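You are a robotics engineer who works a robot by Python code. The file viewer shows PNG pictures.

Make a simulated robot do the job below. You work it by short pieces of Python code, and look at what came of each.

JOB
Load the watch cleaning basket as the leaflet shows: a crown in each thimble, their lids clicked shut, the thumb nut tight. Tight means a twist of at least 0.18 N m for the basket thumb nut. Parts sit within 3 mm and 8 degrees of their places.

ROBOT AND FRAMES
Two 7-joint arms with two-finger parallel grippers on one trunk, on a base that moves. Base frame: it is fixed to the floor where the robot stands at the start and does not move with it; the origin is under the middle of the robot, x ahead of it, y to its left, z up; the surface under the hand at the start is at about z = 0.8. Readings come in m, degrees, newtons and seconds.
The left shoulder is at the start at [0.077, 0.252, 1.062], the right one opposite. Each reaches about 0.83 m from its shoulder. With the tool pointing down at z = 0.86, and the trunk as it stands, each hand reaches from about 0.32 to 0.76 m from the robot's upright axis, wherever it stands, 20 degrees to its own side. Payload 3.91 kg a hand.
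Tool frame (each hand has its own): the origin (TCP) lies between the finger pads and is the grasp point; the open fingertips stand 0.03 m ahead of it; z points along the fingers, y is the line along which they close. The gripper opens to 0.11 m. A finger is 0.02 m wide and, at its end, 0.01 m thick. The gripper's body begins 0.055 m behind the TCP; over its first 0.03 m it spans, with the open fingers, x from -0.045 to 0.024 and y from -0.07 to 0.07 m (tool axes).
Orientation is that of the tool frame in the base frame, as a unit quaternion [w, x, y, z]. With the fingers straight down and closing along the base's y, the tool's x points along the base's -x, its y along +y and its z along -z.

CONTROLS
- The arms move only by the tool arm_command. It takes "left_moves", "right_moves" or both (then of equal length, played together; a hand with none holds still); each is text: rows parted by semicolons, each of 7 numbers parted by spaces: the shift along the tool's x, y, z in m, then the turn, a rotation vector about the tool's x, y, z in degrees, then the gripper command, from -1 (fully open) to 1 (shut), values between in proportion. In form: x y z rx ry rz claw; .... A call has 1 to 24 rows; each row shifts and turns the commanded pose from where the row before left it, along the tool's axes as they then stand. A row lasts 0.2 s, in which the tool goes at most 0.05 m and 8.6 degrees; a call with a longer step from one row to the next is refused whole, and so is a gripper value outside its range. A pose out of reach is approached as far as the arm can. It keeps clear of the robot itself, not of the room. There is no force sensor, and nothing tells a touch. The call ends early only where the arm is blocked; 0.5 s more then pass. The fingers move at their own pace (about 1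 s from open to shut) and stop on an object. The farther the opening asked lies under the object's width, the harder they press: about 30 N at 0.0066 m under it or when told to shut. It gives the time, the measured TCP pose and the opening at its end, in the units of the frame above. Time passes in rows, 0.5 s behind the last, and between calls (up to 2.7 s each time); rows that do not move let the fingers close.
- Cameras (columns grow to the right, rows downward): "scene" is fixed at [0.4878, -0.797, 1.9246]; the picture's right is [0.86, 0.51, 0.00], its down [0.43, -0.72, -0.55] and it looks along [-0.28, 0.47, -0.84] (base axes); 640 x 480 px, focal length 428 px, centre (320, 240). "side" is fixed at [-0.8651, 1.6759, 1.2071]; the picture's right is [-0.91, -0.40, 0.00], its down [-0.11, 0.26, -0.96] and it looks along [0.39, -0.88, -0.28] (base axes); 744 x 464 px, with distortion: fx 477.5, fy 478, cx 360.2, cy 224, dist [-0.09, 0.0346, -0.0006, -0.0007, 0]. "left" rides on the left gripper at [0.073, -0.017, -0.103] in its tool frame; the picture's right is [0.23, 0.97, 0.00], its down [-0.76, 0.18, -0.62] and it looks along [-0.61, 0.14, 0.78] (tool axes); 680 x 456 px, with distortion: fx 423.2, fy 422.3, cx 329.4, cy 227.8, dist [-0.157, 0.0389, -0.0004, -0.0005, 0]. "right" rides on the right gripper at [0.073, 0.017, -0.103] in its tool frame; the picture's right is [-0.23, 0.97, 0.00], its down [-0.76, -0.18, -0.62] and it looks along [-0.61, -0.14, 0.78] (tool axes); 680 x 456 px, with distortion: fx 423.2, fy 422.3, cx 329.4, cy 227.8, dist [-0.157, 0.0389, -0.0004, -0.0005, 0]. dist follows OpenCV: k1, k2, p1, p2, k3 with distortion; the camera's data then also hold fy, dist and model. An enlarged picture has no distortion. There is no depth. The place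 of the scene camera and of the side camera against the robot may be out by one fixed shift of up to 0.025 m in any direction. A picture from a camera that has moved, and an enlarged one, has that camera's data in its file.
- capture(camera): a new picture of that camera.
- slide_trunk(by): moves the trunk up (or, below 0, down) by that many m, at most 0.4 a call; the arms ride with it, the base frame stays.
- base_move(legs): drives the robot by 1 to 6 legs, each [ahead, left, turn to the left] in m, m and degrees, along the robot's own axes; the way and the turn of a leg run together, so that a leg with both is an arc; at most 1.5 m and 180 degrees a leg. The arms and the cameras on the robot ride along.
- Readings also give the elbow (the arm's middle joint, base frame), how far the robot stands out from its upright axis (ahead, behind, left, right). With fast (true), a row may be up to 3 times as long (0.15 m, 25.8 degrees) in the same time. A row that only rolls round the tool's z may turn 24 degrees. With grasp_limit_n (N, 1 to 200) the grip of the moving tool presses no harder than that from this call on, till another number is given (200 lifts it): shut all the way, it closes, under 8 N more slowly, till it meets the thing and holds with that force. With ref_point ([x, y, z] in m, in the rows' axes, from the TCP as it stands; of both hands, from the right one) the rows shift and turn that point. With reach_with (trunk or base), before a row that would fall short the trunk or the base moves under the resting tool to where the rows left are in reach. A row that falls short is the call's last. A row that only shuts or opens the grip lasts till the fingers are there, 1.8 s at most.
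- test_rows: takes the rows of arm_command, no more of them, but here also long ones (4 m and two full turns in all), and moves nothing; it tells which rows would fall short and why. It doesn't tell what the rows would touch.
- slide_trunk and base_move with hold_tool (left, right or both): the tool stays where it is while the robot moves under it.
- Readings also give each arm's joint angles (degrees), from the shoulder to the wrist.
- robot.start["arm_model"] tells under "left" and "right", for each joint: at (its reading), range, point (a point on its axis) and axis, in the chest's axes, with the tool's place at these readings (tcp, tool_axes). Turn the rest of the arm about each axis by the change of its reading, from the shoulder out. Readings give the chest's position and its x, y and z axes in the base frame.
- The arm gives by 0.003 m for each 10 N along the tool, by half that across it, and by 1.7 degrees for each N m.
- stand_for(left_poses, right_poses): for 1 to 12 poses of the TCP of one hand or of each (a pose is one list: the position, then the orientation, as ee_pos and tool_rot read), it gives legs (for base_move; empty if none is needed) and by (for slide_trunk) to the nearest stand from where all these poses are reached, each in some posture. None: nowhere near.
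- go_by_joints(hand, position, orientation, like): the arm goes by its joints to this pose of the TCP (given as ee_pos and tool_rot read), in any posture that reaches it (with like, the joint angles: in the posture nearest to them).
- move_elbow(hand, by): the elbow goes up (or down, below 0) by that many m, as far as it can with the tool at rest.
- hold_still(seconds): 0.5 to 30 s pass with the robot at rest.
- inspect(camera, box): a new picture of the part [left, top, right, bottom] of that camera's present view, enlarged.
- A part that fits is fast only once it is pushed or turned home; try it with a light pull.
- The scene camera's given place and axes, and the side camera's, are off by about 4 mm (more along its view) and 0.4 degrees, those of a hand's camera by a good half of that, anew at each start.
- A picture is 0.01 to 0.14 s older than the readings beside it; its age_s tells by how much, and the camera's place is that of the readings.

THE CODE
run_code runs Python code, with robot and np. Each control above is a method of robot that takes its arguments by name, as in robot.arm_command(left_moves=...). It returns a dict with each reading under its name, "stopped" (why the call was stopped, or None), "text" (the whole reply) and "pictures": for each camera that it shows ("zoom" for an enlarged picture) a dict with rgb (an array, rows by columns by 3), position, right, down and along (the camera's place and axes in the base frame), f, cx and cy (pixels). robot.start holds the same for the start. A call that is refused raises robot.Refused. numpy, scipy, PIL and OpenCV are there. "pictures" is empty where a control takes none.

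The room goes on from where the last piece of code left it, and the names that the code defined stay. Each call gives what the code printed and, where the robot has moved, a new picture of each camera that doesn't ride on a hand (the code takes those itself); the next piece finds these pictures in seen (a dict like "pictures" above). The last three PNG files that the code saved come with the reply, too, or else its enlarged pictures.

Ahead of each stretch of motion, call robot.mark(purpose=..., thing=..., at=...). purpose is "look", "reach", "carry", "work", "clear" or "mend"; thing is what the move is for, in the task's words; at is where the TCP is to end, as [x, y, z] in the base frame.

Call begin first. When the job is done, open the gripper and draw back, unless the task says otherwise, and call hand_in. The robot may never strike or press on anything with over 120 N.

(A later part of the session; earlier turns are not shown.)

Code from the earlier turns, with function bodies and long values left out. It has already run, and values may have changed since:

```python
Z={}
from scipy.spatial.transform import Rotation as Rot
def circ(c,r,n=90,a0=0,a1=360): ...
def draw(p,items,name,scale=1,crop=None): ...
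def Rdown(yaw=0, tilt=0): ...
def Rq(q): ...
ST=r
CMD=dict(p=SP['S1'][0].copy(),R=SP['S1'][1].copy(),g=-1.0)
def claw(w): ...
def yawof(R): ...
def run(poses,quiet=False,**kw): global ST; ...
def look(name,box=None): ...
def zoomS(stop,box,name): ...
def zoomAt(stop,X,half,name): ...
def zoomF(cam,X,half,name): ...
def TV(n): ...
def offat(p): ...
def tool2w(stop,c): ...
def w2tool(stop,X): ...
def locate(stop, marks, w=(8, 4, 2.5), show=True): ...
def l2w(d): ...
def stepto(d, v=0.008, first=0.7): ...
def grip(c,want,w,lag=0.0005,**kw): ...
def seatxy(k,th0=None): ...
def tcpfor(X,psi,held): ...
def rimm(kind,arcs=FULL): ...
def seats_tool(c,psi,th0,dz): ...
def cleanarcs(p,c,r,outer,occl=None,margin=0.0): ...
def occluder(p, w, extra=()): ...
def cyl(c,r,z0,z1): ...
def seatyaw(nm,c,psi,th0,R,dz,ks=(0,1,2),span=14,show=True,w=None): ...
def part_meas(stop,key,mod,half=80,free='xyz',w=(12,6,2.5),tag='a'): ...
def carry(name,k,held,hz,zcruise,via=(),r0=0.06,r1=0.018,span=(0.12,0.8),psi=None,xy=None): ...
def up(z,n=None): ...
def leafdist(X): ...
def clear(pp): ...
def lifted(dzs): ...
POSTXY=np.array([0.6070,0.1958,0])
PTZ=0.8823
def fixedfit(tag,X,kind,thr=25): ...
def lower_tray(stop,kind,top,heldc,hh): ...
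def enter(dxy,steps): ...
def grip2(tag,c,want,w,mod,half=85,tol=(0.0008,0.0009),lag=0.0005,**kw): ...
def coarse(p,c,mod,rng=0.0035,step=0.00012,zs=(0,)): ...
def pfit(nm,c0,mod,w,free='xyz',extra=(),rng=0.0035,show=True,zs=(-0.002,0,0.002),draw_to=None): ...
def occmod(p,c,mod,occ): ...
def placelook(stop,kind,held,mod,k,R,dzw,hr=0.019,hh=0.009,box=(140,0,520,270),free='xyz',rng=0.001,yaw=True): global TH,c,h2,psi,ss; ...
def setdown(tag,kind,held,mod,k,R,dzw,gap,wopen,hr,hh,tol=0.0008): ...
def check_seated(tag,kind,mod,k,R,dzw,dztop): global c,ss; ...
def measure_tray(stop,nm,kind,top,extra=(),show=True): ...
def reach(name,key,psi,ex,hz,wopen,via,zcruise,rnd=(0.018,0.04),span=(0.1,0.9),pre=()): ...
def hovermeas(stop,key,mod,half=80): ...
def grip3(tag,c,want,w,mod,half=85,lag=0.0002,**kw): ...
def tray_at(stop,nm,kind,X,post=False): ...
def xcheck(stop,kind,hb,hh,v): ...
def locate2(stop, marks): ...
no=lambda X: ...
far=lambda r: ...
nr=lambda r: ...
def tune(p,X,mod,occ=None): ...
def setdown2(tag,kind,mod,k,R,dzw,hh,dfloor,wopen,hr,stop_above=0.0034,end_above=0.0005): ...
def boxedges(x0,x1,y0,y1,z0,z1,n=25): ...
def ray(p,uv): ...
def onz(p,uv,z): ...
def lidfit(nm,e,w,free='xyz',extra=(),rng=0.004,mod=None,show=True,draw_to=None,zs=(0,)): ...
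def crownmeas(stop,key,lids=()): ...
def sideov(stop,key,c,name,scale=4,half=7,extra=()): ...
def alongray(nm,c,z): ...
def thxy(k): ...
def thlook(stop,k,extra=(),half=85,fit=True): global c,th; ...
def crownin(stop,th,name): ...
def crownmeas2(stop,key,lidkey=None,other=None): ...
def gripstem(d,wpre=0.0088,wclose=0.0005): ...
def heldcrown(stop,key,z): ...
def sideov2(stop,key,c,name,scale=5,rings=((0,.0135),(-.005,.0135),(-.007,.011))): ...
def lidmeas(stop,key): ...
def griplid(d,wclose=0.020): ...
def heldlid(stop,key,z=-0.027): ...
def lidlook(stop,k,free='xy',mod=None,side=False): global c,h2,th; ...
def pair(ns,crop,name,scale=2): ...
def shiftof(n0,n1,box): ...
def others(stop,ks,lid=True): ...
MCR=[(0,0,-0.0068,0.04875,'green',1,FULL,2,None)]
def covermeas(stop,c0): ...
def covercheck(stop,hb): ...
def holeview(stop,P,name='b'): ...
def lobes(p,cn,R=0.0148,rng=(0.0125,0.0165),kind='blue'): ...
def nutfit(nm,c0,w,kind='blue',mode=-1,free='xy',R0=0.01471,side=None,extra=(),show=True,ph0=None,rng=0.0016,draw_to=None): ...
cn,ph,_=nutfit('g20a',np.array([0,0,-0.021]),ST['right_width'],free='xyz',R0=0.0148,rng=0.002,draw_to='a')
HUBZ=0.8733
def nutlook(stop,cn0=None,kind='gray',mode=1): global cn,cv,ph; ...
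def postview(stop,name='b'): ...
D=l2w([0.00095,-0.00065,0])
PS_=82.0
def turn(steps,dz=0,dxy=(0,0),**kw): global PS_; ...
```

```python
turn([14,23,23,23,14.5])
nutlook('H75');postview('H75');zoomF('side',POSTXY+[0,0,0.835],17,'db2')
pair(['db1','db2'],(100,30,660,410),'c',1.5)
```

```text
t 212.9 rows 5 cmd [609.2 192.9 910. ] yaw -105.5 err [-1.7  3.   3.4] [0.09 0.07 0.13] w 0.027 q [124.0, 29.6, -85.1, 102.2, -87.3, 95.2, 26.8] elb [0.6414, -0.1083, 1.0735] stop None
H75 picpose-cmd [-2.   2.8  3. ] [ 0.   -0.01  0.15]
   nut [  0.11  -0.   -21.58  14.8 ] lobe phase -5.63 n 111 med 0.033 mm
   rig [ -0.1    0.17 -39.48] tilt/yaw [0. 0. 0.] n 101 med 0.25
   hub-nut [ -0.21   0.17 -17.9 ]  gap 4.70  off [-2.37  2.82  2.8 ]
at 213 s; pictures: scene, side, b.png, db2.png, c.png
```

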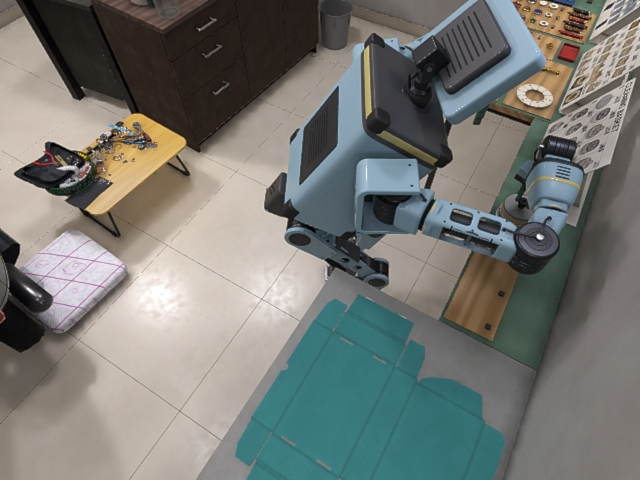

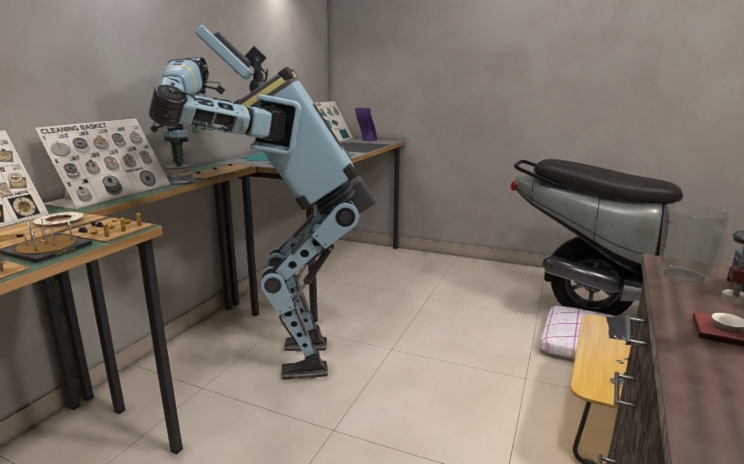

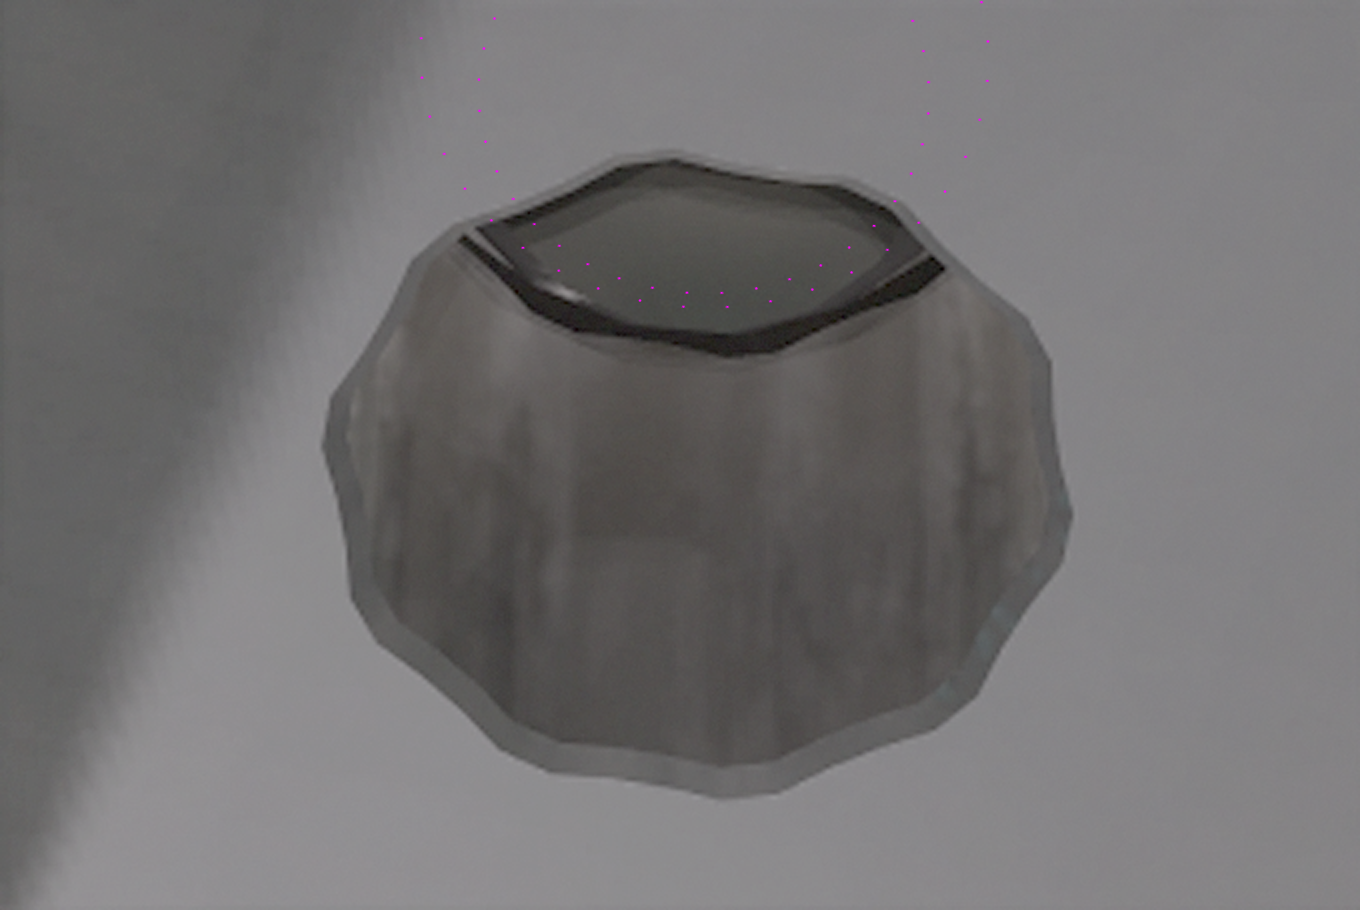

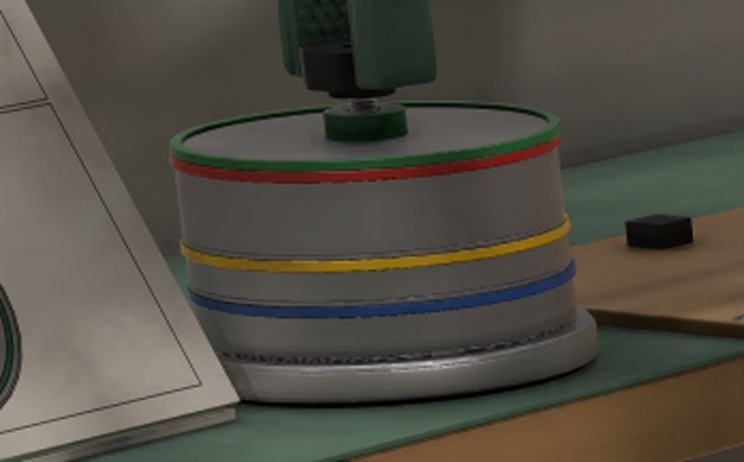

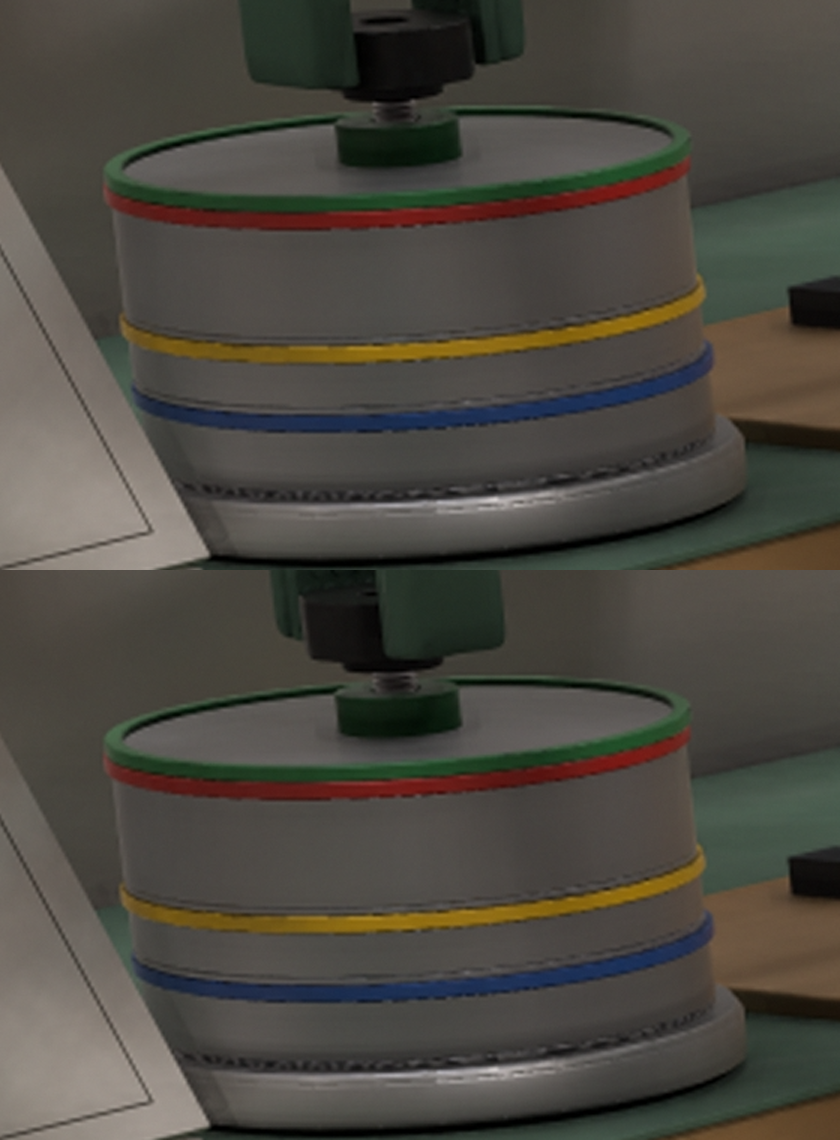

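```python
import inspect as _i
robot.mark(purpose='work',thing='thumb nut',at=[0.607,0.196,0.912])
turn([22.75]*6)
nutlook('H76')
zoomF('side',POSTXY+[0,0,0.835],17,'db3');pair(['db2','db3'],(100,30,660,410),'c',1.5)
```

```text
t 214.6 rows 6 cmd [609.2 192.9 910. ] yaw 118.0 err [-0.8  2.6  2.2] [ 0.04 -0.16  0.15] w 0.027 q [125.9, 29.5, -87.0, 102.2, -86.1, 94.0, 163.4] elb [0.6407, -0.1105, 1.0785] stop None
H76 picpose-cmd [-3.7  3.5  2. ] [ 0.02 -0.02  0.13]
   nut [  0.09   0.01 -21.58  14.8 ] lobe phase -5.48 n 111 med 0.036 mm
   rig [ -0.55   0.07 -38.88] tilt/yaw [0. 0. 0.] n 101 med 0.24
   hub-nut [ -0.65   0.06 -17.3 ]  gap 4.10  off [-2.39  3.4   2.2 ]
at 215 s; pictures: scene, side, dh76.png, db3.png, c.png
```

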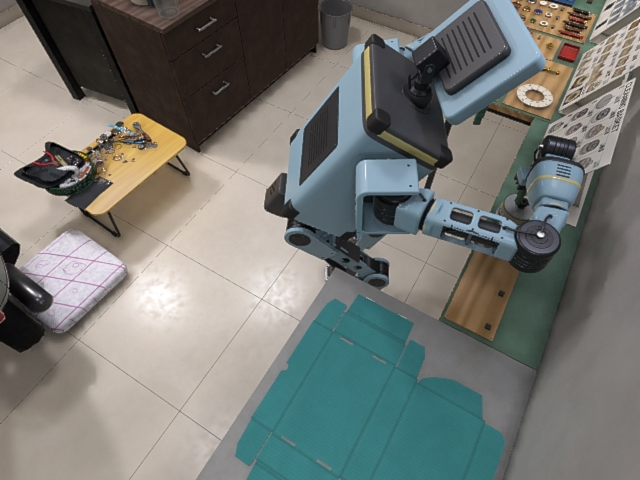

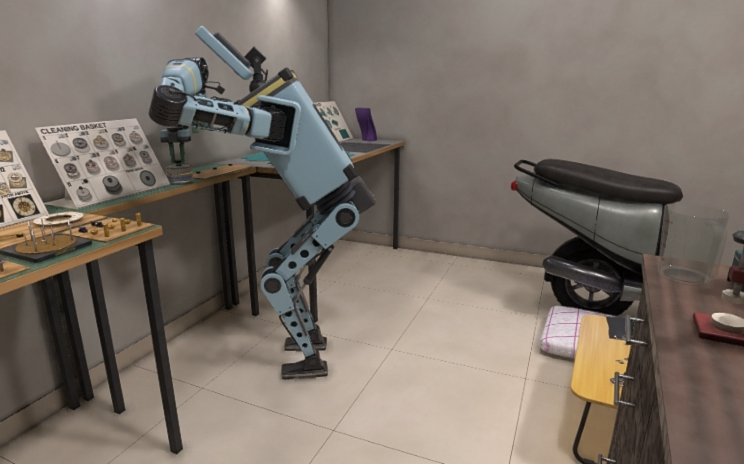

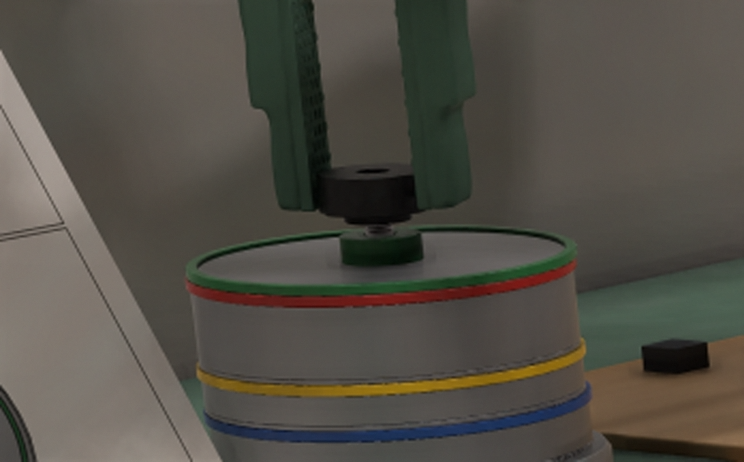

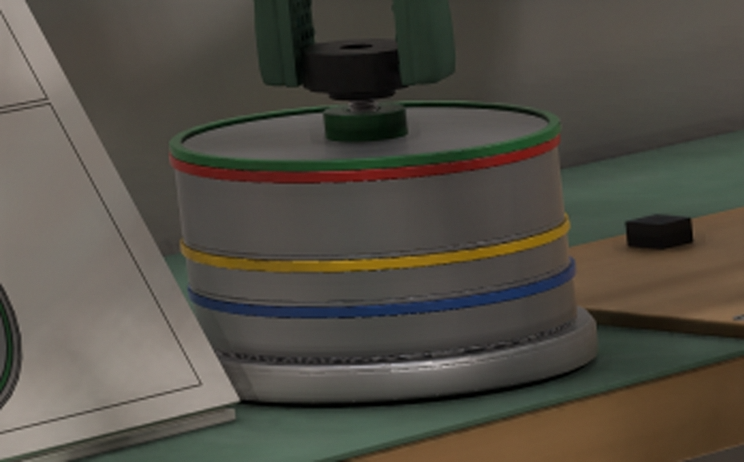

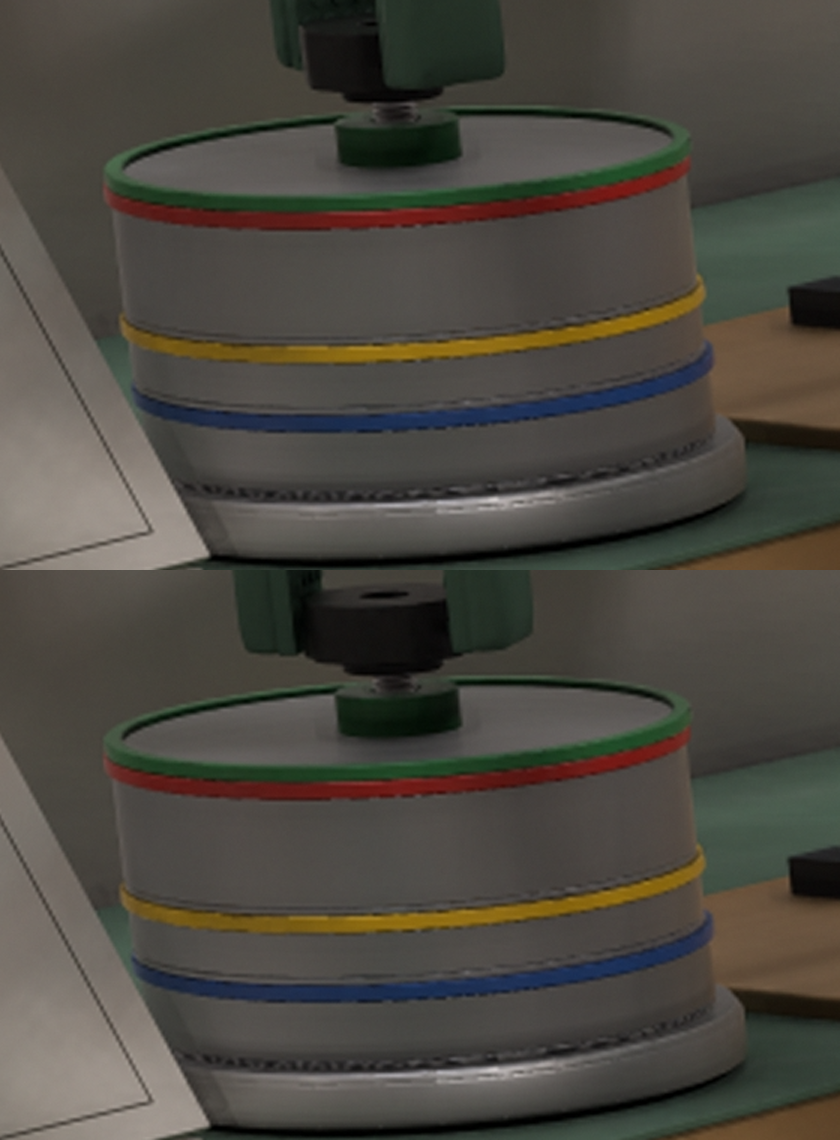

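```python
def rollback(lift,psi=82.0,wopen=0.042,n=14,dxy=(0,0)):
    global PS_
    p=CMD['p']+[dxy[0],dxy[1],lift/1000];g=claw(wopen)
    pp=[(p,CMD['R'],CMD['g']),(p,CMD['R'],g)]
    for a in np.linspace(PS_,psi,n+1)[1:]: pp.append((p,Rdown(a),g))
    PS_=psi
    run(pp)
print(PS_)
robot.mark(purpose='work',thing='thumb nut',at=[0.607,0.196,0.912])
rollback(3.0)
nutlook('H77')
```

```text
-242.0
t 218.4 rows 16 cmd [609.2 192.9 913. ] yaw 82.0 err [-0.8  2.6 -1.2] [-0.06  0.25  0.3 ] w 0.0419 q [122.1, 29.4, -83.0, 101.9, -88.4, 96.8, -161.1] elb [0.6387, -0.1116, 1.0664] stop None
H77 picpose-cmd [-0.9  2.3 -1.6] [-0.09  0.27  0.47]
   nut [  1.22   0.97 -21.58  14.8 ] lobe phase -5.66 n 207 med 0.061 mm
   rig [  0.23   1.02 -38.25] tilt/yaw [0. 0. 0.] n 93 med 0.25
   hub-nut [ -0.99   0.05 -16.68]  gap 3.48  off [-1.21  2.51 -1.42]
at 218 s; pictures: scene, side, b.png, a.png, dh77.png
```

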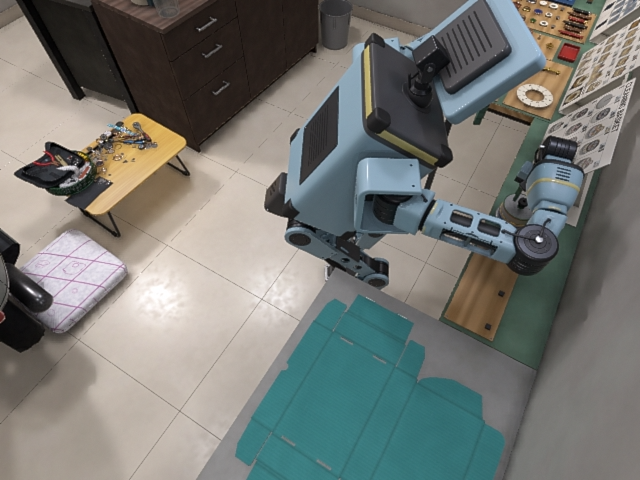

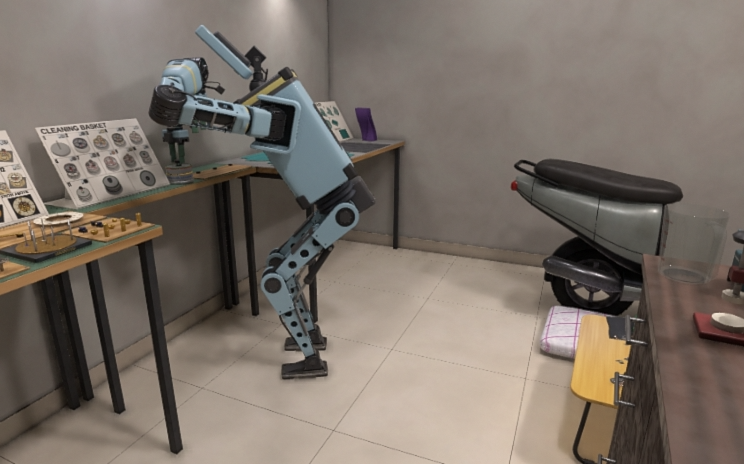

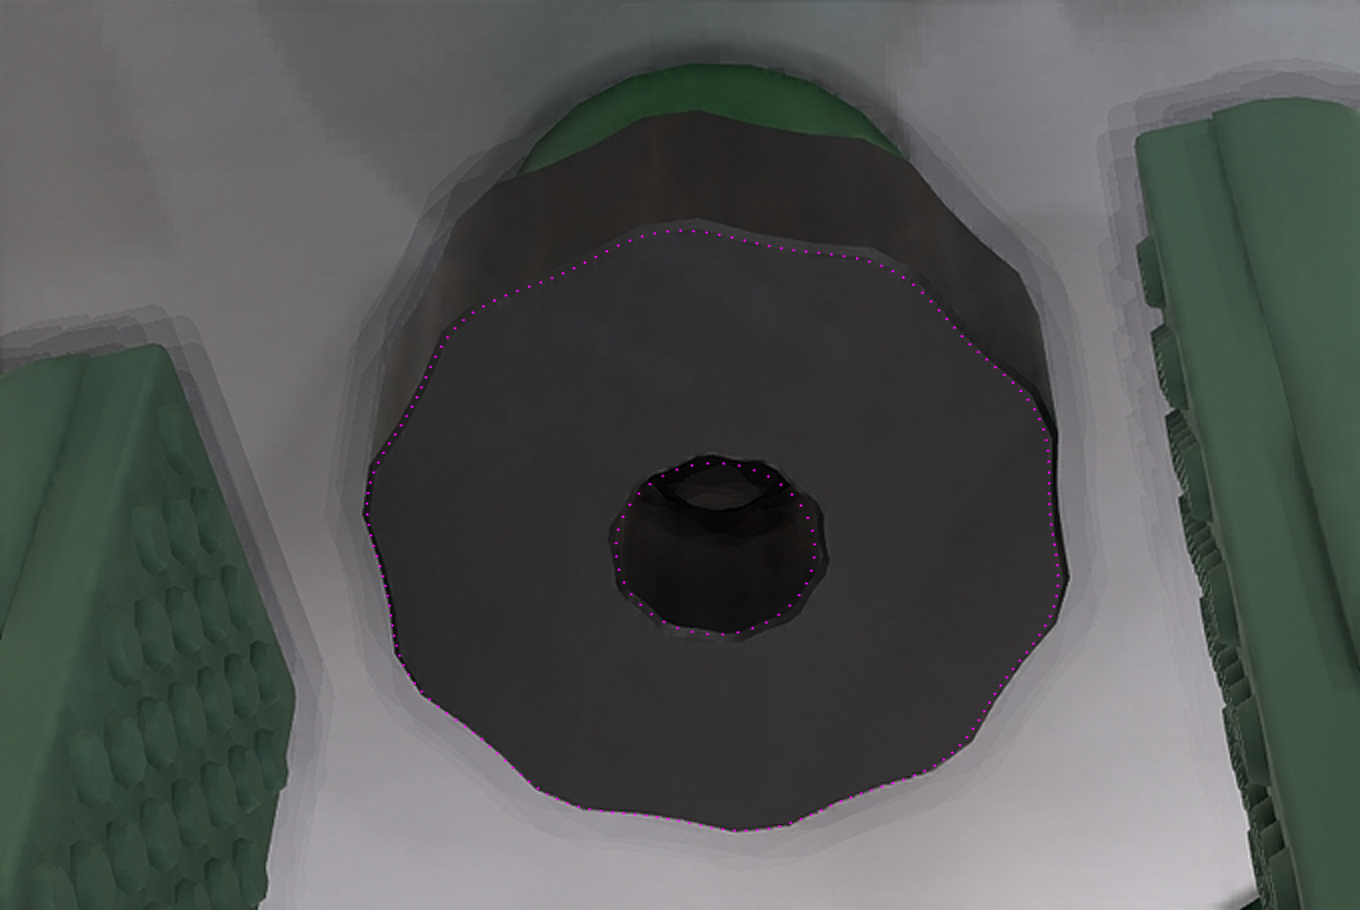

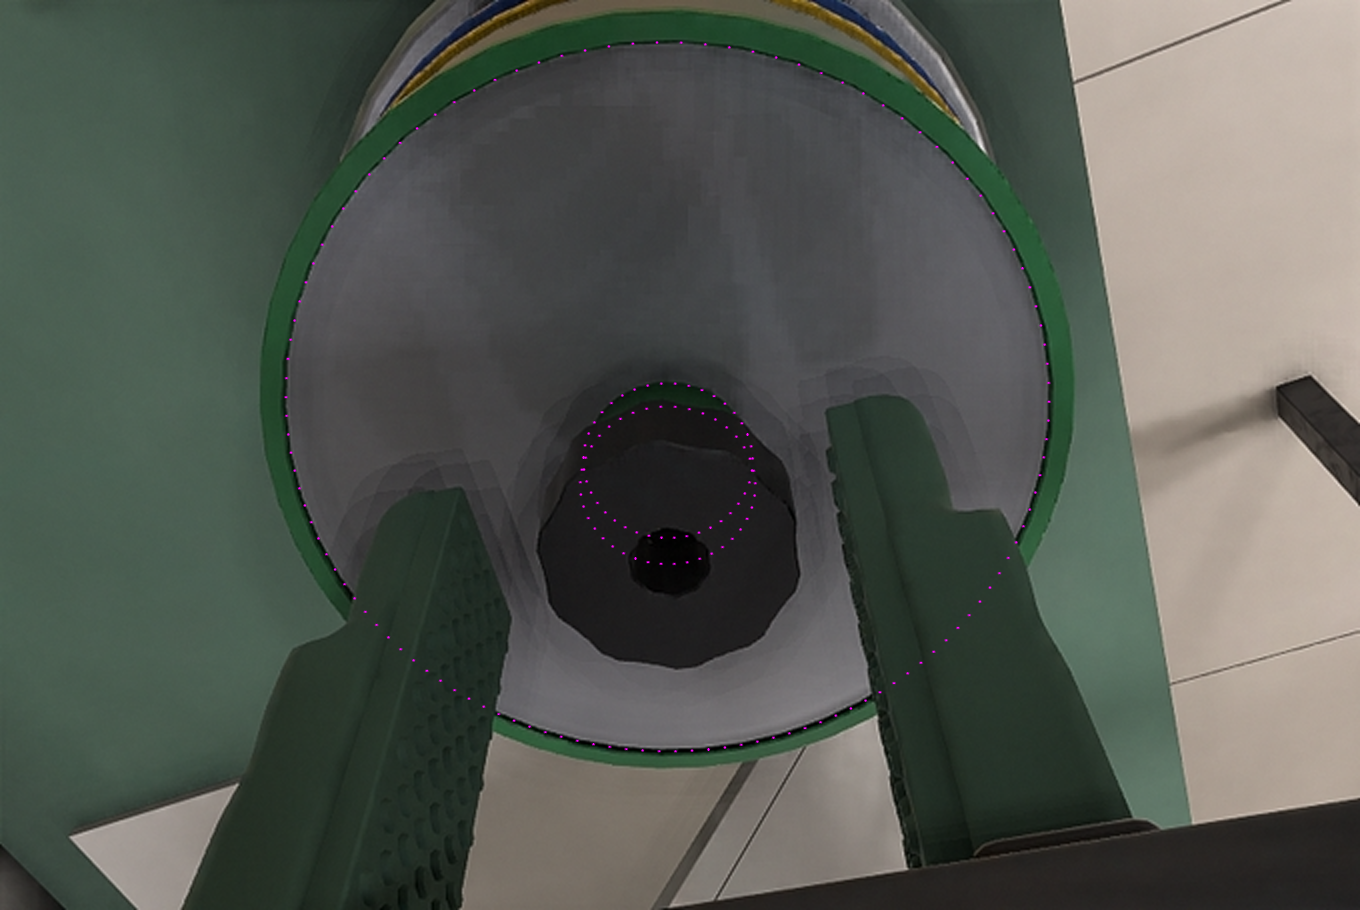

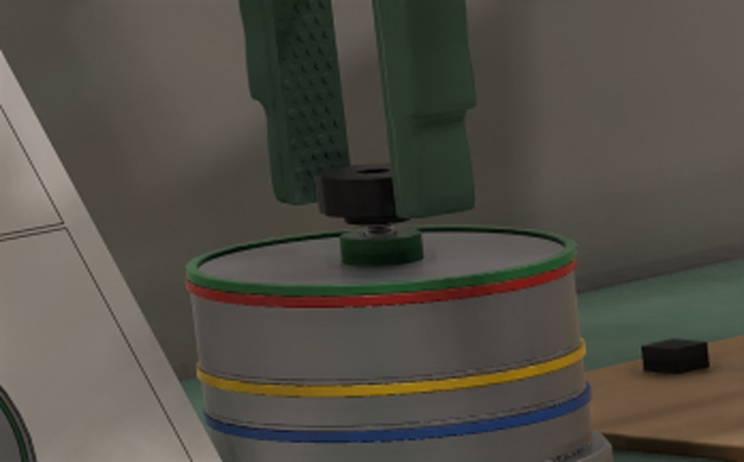

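```python
D=l2w([0.0008,0.00095,-0.001]);print(D*1000)
GN=claw(0.021)
p=CMD['p']+D
run([(p,CMD['R'],CMD['g']),(p,CMD['R'],GN)])
NUT=np.array([0.0,0.0,-0.020])
look('H78');zoomS('H78',[140,0,520,290],'h78a');zoomAt('H78',tool2w('H78',NUT-[0,0,0.005]),85,'h78b')
cv=pfit('h78a',w2tool('H78',POSTXY+[0,0,HUBZ]),MCR,ST['right_width'],'xyz',[cyl(NUT,.0152,NUT[2]-.0105,NUT[2])],rng=0.004)[:3]
NUT[2]=cv[2]+0.0173
cn,ph,_=nutfit('h78b',NUT,ST['right_width'],'gray',1,free='xy',R0=0.0148,side='far',rng=0.001,draw_to='b');print(NUT*1000)
```

```text
[-0.8294  0.9244 -1.    ]
t 219.0 rows 2 cmd [608.4 193.8 912. ] yaw 82.0 err [-2.   1.2 -0.7] [ 0.1   0.24 -0.03] w 0.0282 q [122.0, 29.4, -83.0, 102.0, -88.4, 96.7, -160.5] elb [0.6387, -0.1116, 1.0664] stop None
H78 picpose-cmd [-2.5  1.4 -0.3] [0.03 0.4  0.  ]
   rig [  0.2   -0.25 -37.52] tilt/yaw [0. 0. 0.] n 99 med 0.25
   nut [  0.72   0.02 -20.22  14.8 ] lobe phase -5.21 n 122 med 0.045 mm
[  0.       0.     -20.2165]
at 219 s; pictures: scene, side, h78a.png, h78b.png, b.png
```

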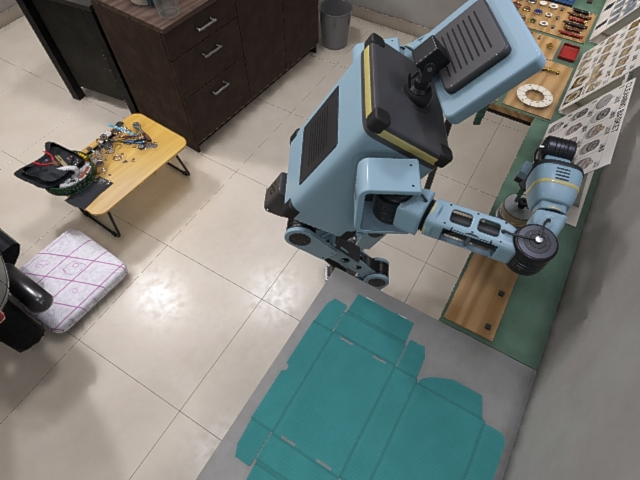

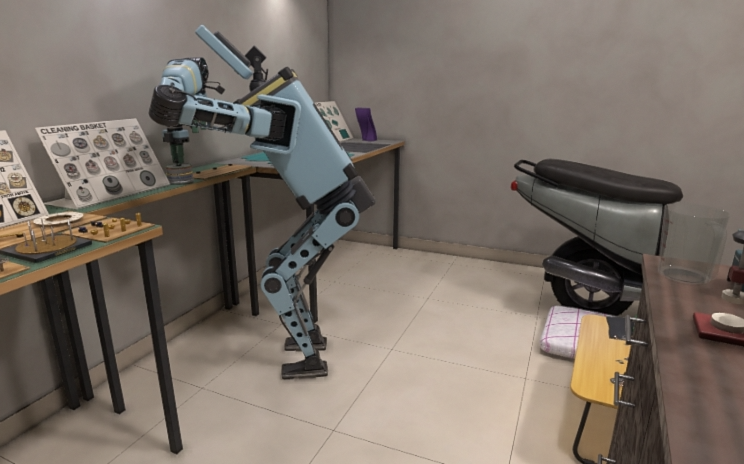

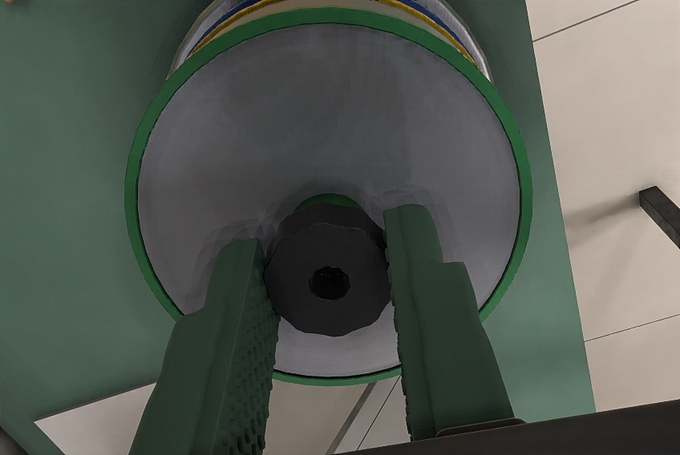

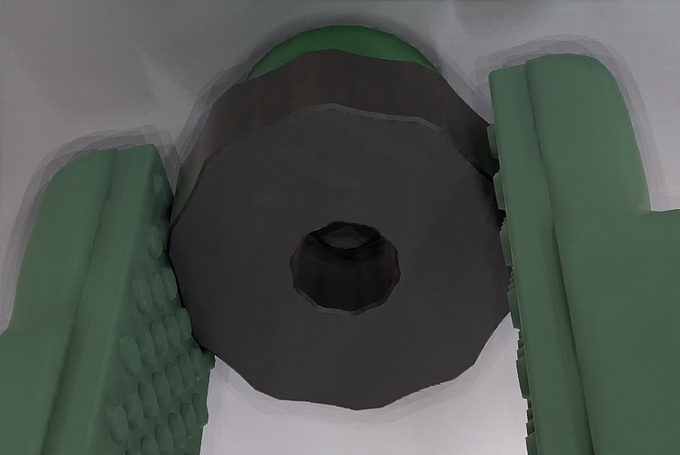

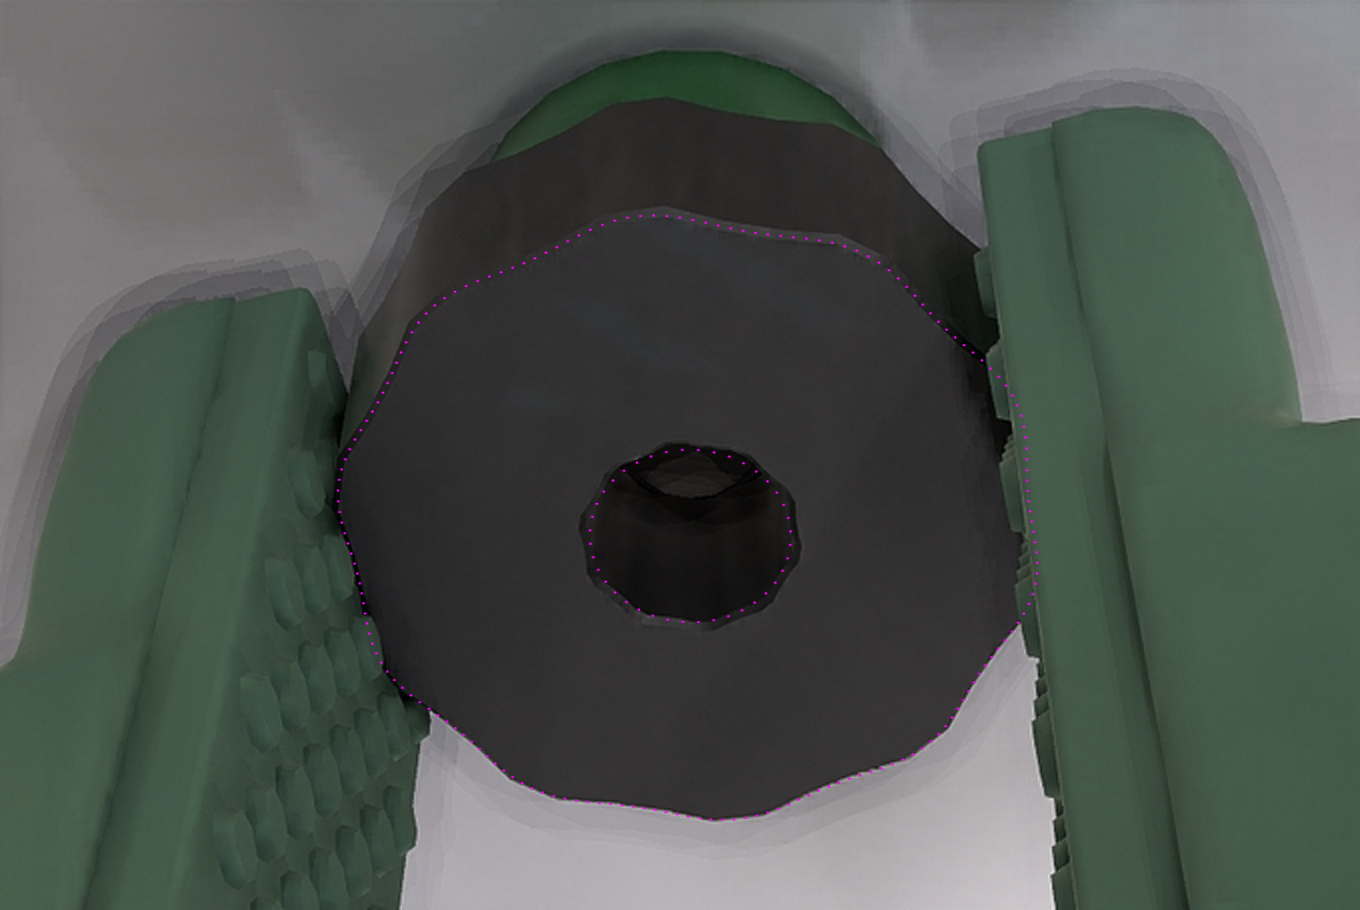

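```python
NUT[0]=0.0007
turn([23.15]*7,dz=4.0)
nutlook('H79')
zoomF('side',POSTXY+[0,0,0.835],17,'db4');pair(['db3','db4'],(100,30,660,410),'c',1.5)
```

```text
t 221.1 rows 8 cmd [608.4 193.8 908. ] yaw -80.0 err [-1.3  2.1  0.8] [ 0.1  -0.24  0.19] w 0.0269 q [122.4, 29.4, -83.8, 102.3, -88.6, 96.1, 1.5] elb [0.6398, -0.1079, 1.0676] stop None
H79 picpose-cmd [-2.5  1.8  1.2] [-0.06 -0.19  0.01]
   nut [  1.43  -0.23 -20.22  14.8 ] lobe phase 5.00 n 113 med 0.046 mm
   rig [  0.35   0.02 -35.96] tilt/yaw [0. 0. 0.] n 100 med 0.26
   hub-nut [ -1.08   0.25 -15.75]  gap 2.55  off [-1.44  2.29  1.29]
at 221 s; pictures: scene, side, dh79.png, db4.png, c.png
```

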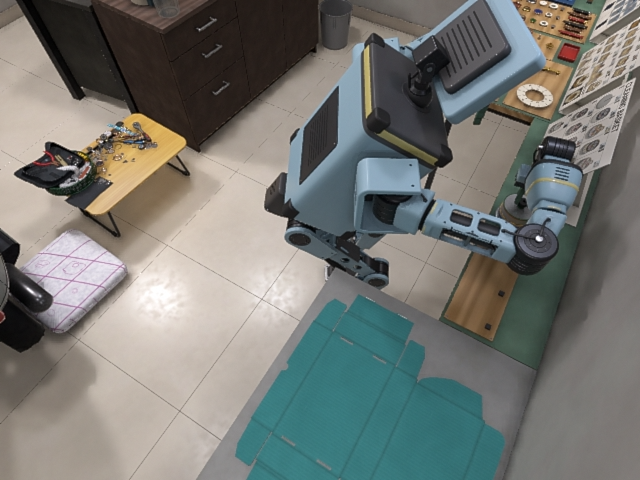

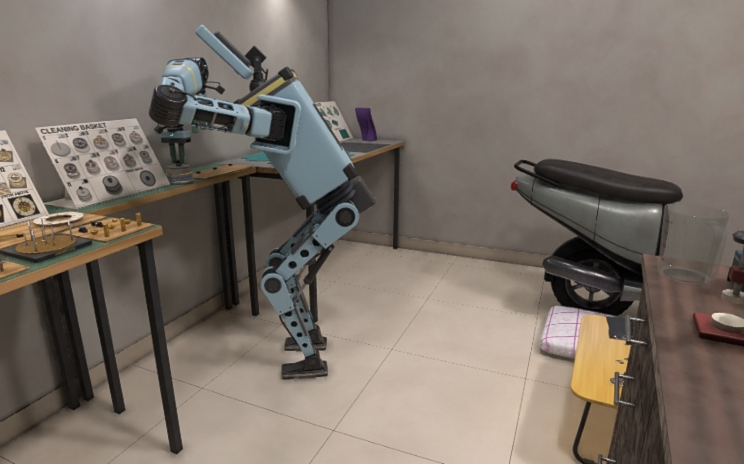

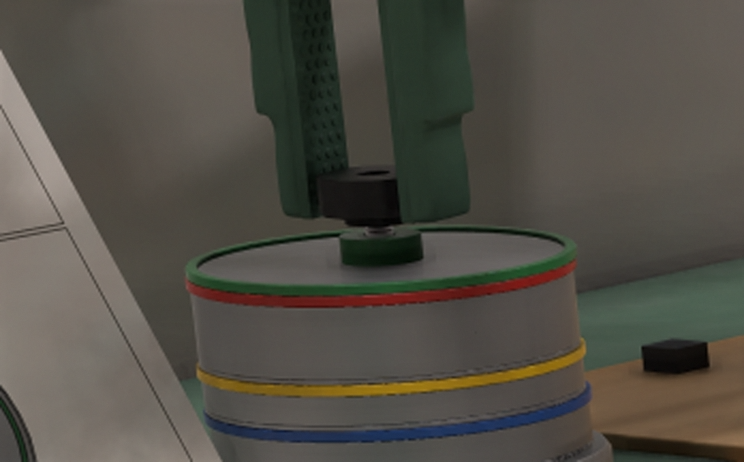

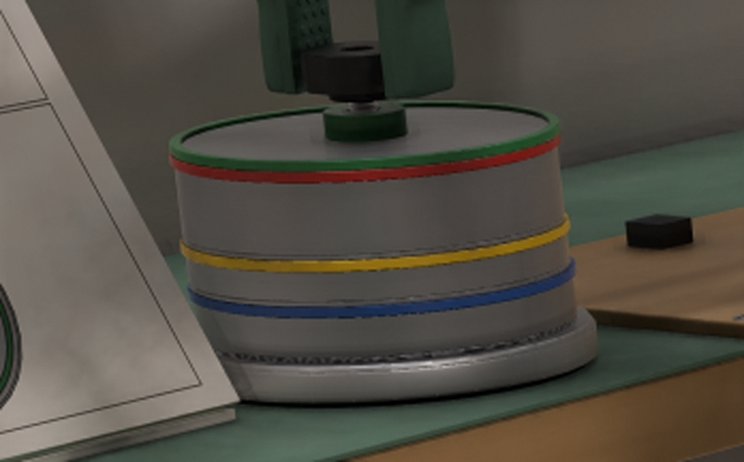

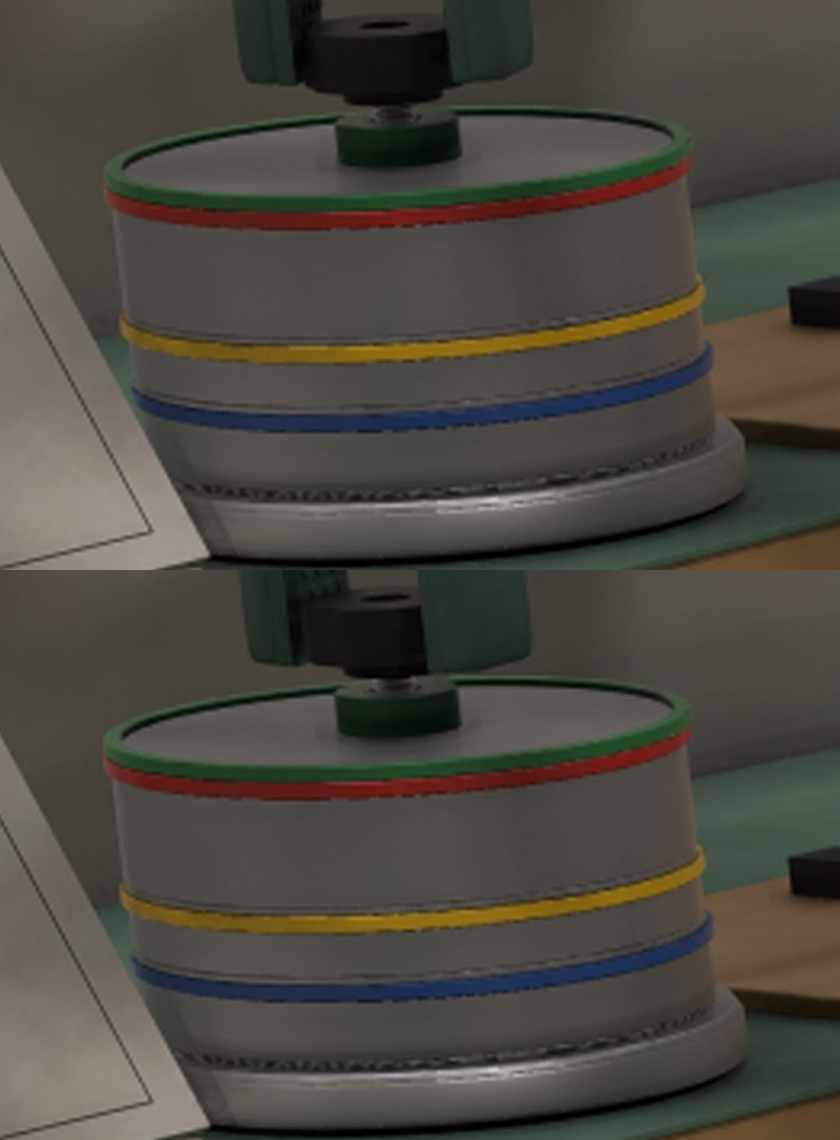

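```python
def nutz(stop):
    # nut height from the rule that it is coaxial with the hub
    global cn,ph,GAP
    t=stop.lower();c=cn.copy()
    for _ in range(3):
        c[2]+= (c[0]-cv[0]-0.00062)/0.59
        c[0]=cv[0]+0.00062
        c,ph,_r=nutfit(t+'b',c,ST['right_width'],'gray',1,free='xy',R0=0.0148,side='far',rng=0.001,show=False)
    cn=c;NUT[:]=c;GAP=(c[2]-0.0132-cv[2])*1000
    print('   coaxial: nut',np.round(c*1000,2),'phase %.2f'%ph,'GAP %.2f'%GAP)
nutz('H79')
turn([23.15]*7,dz=1.0)
nutlook('H80');nutz('H80')
zoomF('side',POSTXY+[0,0,0.835],17,'db5');pair(['db4','db5'],(100,30,660,410),'c',1.5)
```

```text
coaxial: nut [  0.96  -0.11 -19.57] phase 4.97 GAP 3.19
t 223.0 rows 8 cmd [608.4 193.8 907. ] yaw 117.9 err [-1.1  1.8  1.3] [-0.1   0.06  0.19] w 0.0269 q [123.7, 29.5, -85.6, 102.2, -87.6, 94.8, 163.2] elb [0.6396, -0.1107, 1.0697] stop None
H80 picpose-cmd [-2.5  0.3  0.9] [-0.06  0.25  0.32]
   nut [  0.96  -0.06 -19.57  14.8 ] lobe phase 4.87 n 112 med 0.037 mm
   rig [ -0.02  -0.06 -35.32] tilt/yaw [0. 0. 0.] n 100 med 0.25
   hub-nut [ -0.97   0.   -15.74]  gap 2.54  off [-1.42  1.94  1.64]
   coaxial: nut [  0.6    0.03 -19.08] phase 4.86 GAP 3.03
at 223 s; pictures: scene, side, dh80.png, db5.png, c.png
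```

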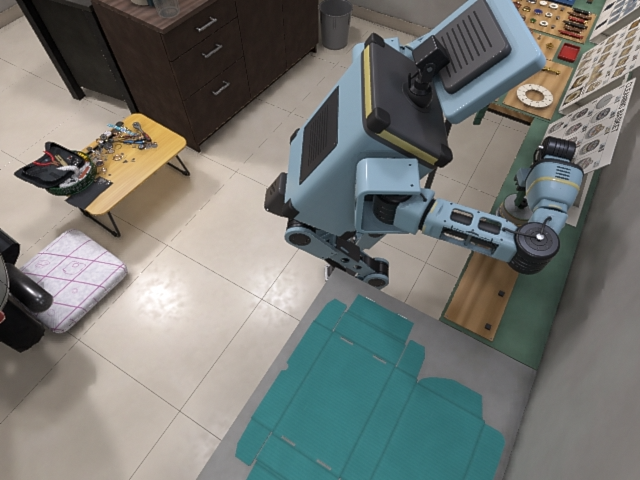

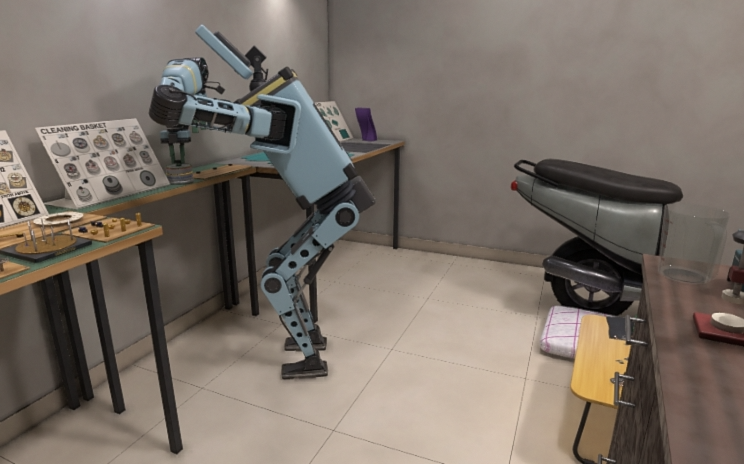

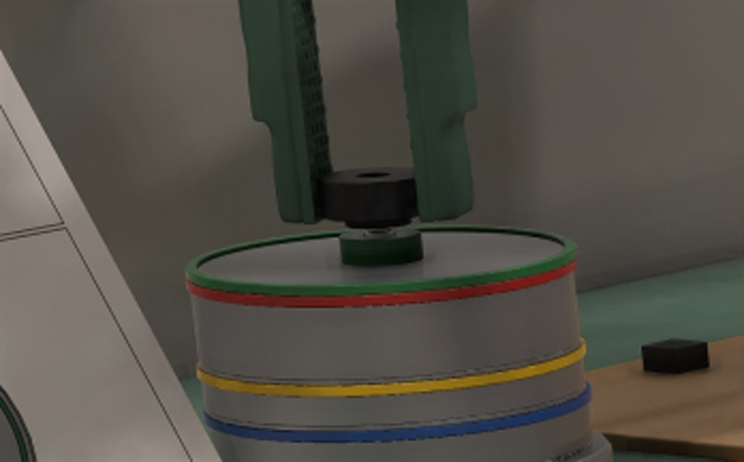

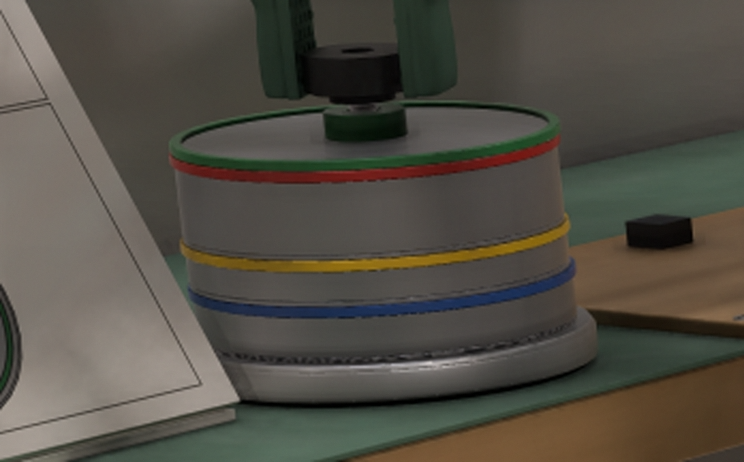

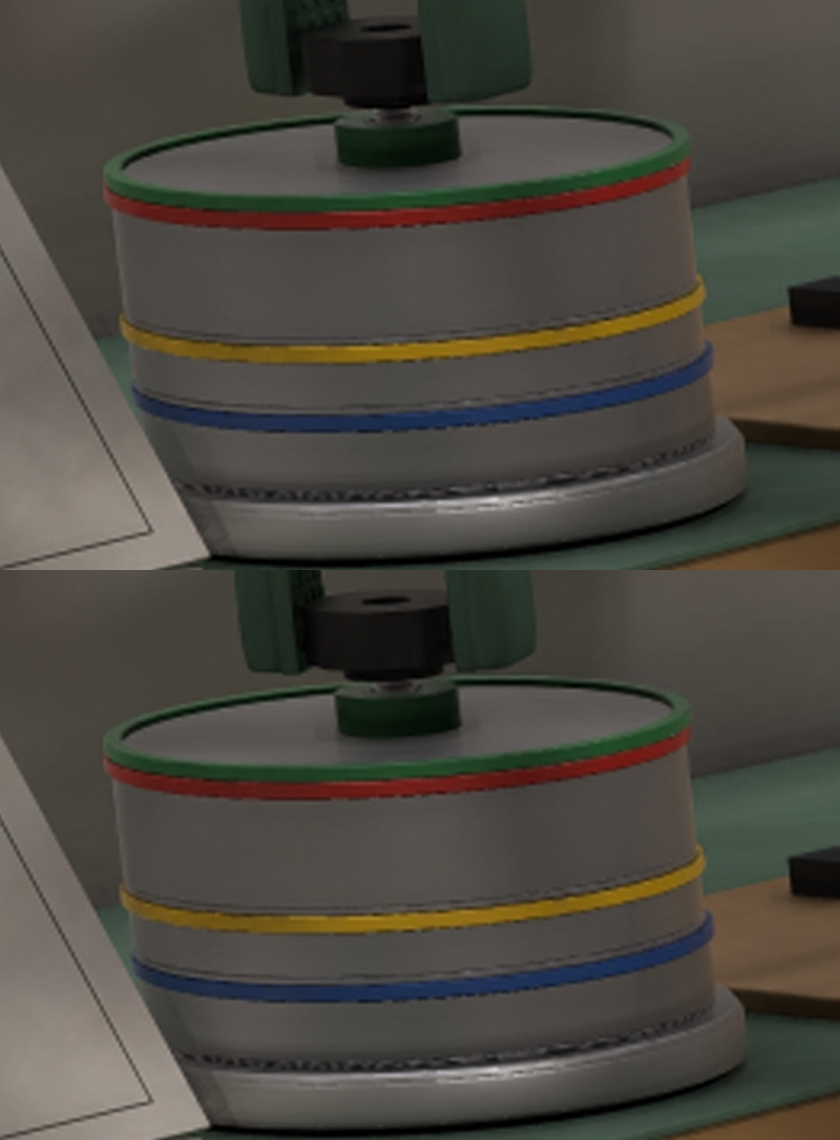

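```python
def sidenut(nm,show=True):
    im=np.asarray(Z[nm]['rgb']).astype(float);p=Z[nm]
    sc=np.linalg.norm(np.array(p['position'])-(POSTXY+[0,0,0.88]))/p['f']*1000
    g=im.mean(2);x0,x1=355,395
    sub=g[160:188,x0:x1];bg=np.percentile(sub[8:22],80)
    # hole centroid
    top=g[150:200,366:382].mean(1)
    i=np.argmin(top[12:36])+12
    w=np.clip(np.median(top[i+5:i+9])-top[i-5:i+6],0,None);yc=150+np.sum(w*np.arange(i-5,i+6))/w.sum()
    hub=g[250:280,365:395].mean(1);d=np.gradient(hub);j=d.argmax();jj=np.arange(j-3,j+4);yh=250+np.sum(d[jj]*jj)/d[jj].sum()
    if show: print(nm,'hole y %.2f hubfoot y %.2f  mm/px %.3f  hole above hub foot %.2f'%(yc,yh,sc,(yh-yc)*sc/np.cos(np.arcsin(0.33/np.linalg.norm(np.array(p['position'])-(POSTXY+[0,0,0.88]))))))
for n in [k for k in Z if k.startswith('dh7') or k.startswith('dh8')]:
    try: sidenut(n)
    except Exception as e: print(n,e)
pair(['dh76','dh80'],(290,150,460,280),'c',5)
```

```text
dh71 hole y 183.56 hubfoot y 265.74  mm/px 0.306  hole above hub foot 25.46
dh72 hole y 176.43 hubfoot y 265.86  mm/px 0.306  hole above hub foot 27.71
code177:9: RuntimeWarning: invalid value encountered in scalar divide
  w=np.clip(np.median(top[i+5:i+9])-top[i-5:i+6],0,None);yc=150+np.sum(w*np.arange(i-5,i+6))/w.sum()
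dh73 hole y nan hubfoot y 265.90  mm/px 0.306  hole above hub foot nan
dh74 hole y 167.84 hubfoot y 265.83  mm/px 0.306  hole above hub foot 30.36
dh75 hole y nan hubfoot y 266.31  mm/px 0.306  hole above hub foot nan
dh76 hole y 170.78 hubfoot y 266.22  mm/px 0.306  hole above hub foot 29.57
dh77 hole y 170.79 hubfoot y 266.26  mm/px 0.306  hole above hub foot 29.58
dh79 hole y 172.69 hubfoot y 266.38  mm/px 0.306  hole above hub foot 29.03
dh80 hole y 174.69 hubfoot y 266.22  mm/px 0.306  hole above hub foot 28.36
at 223 s; pictures: c.png
```

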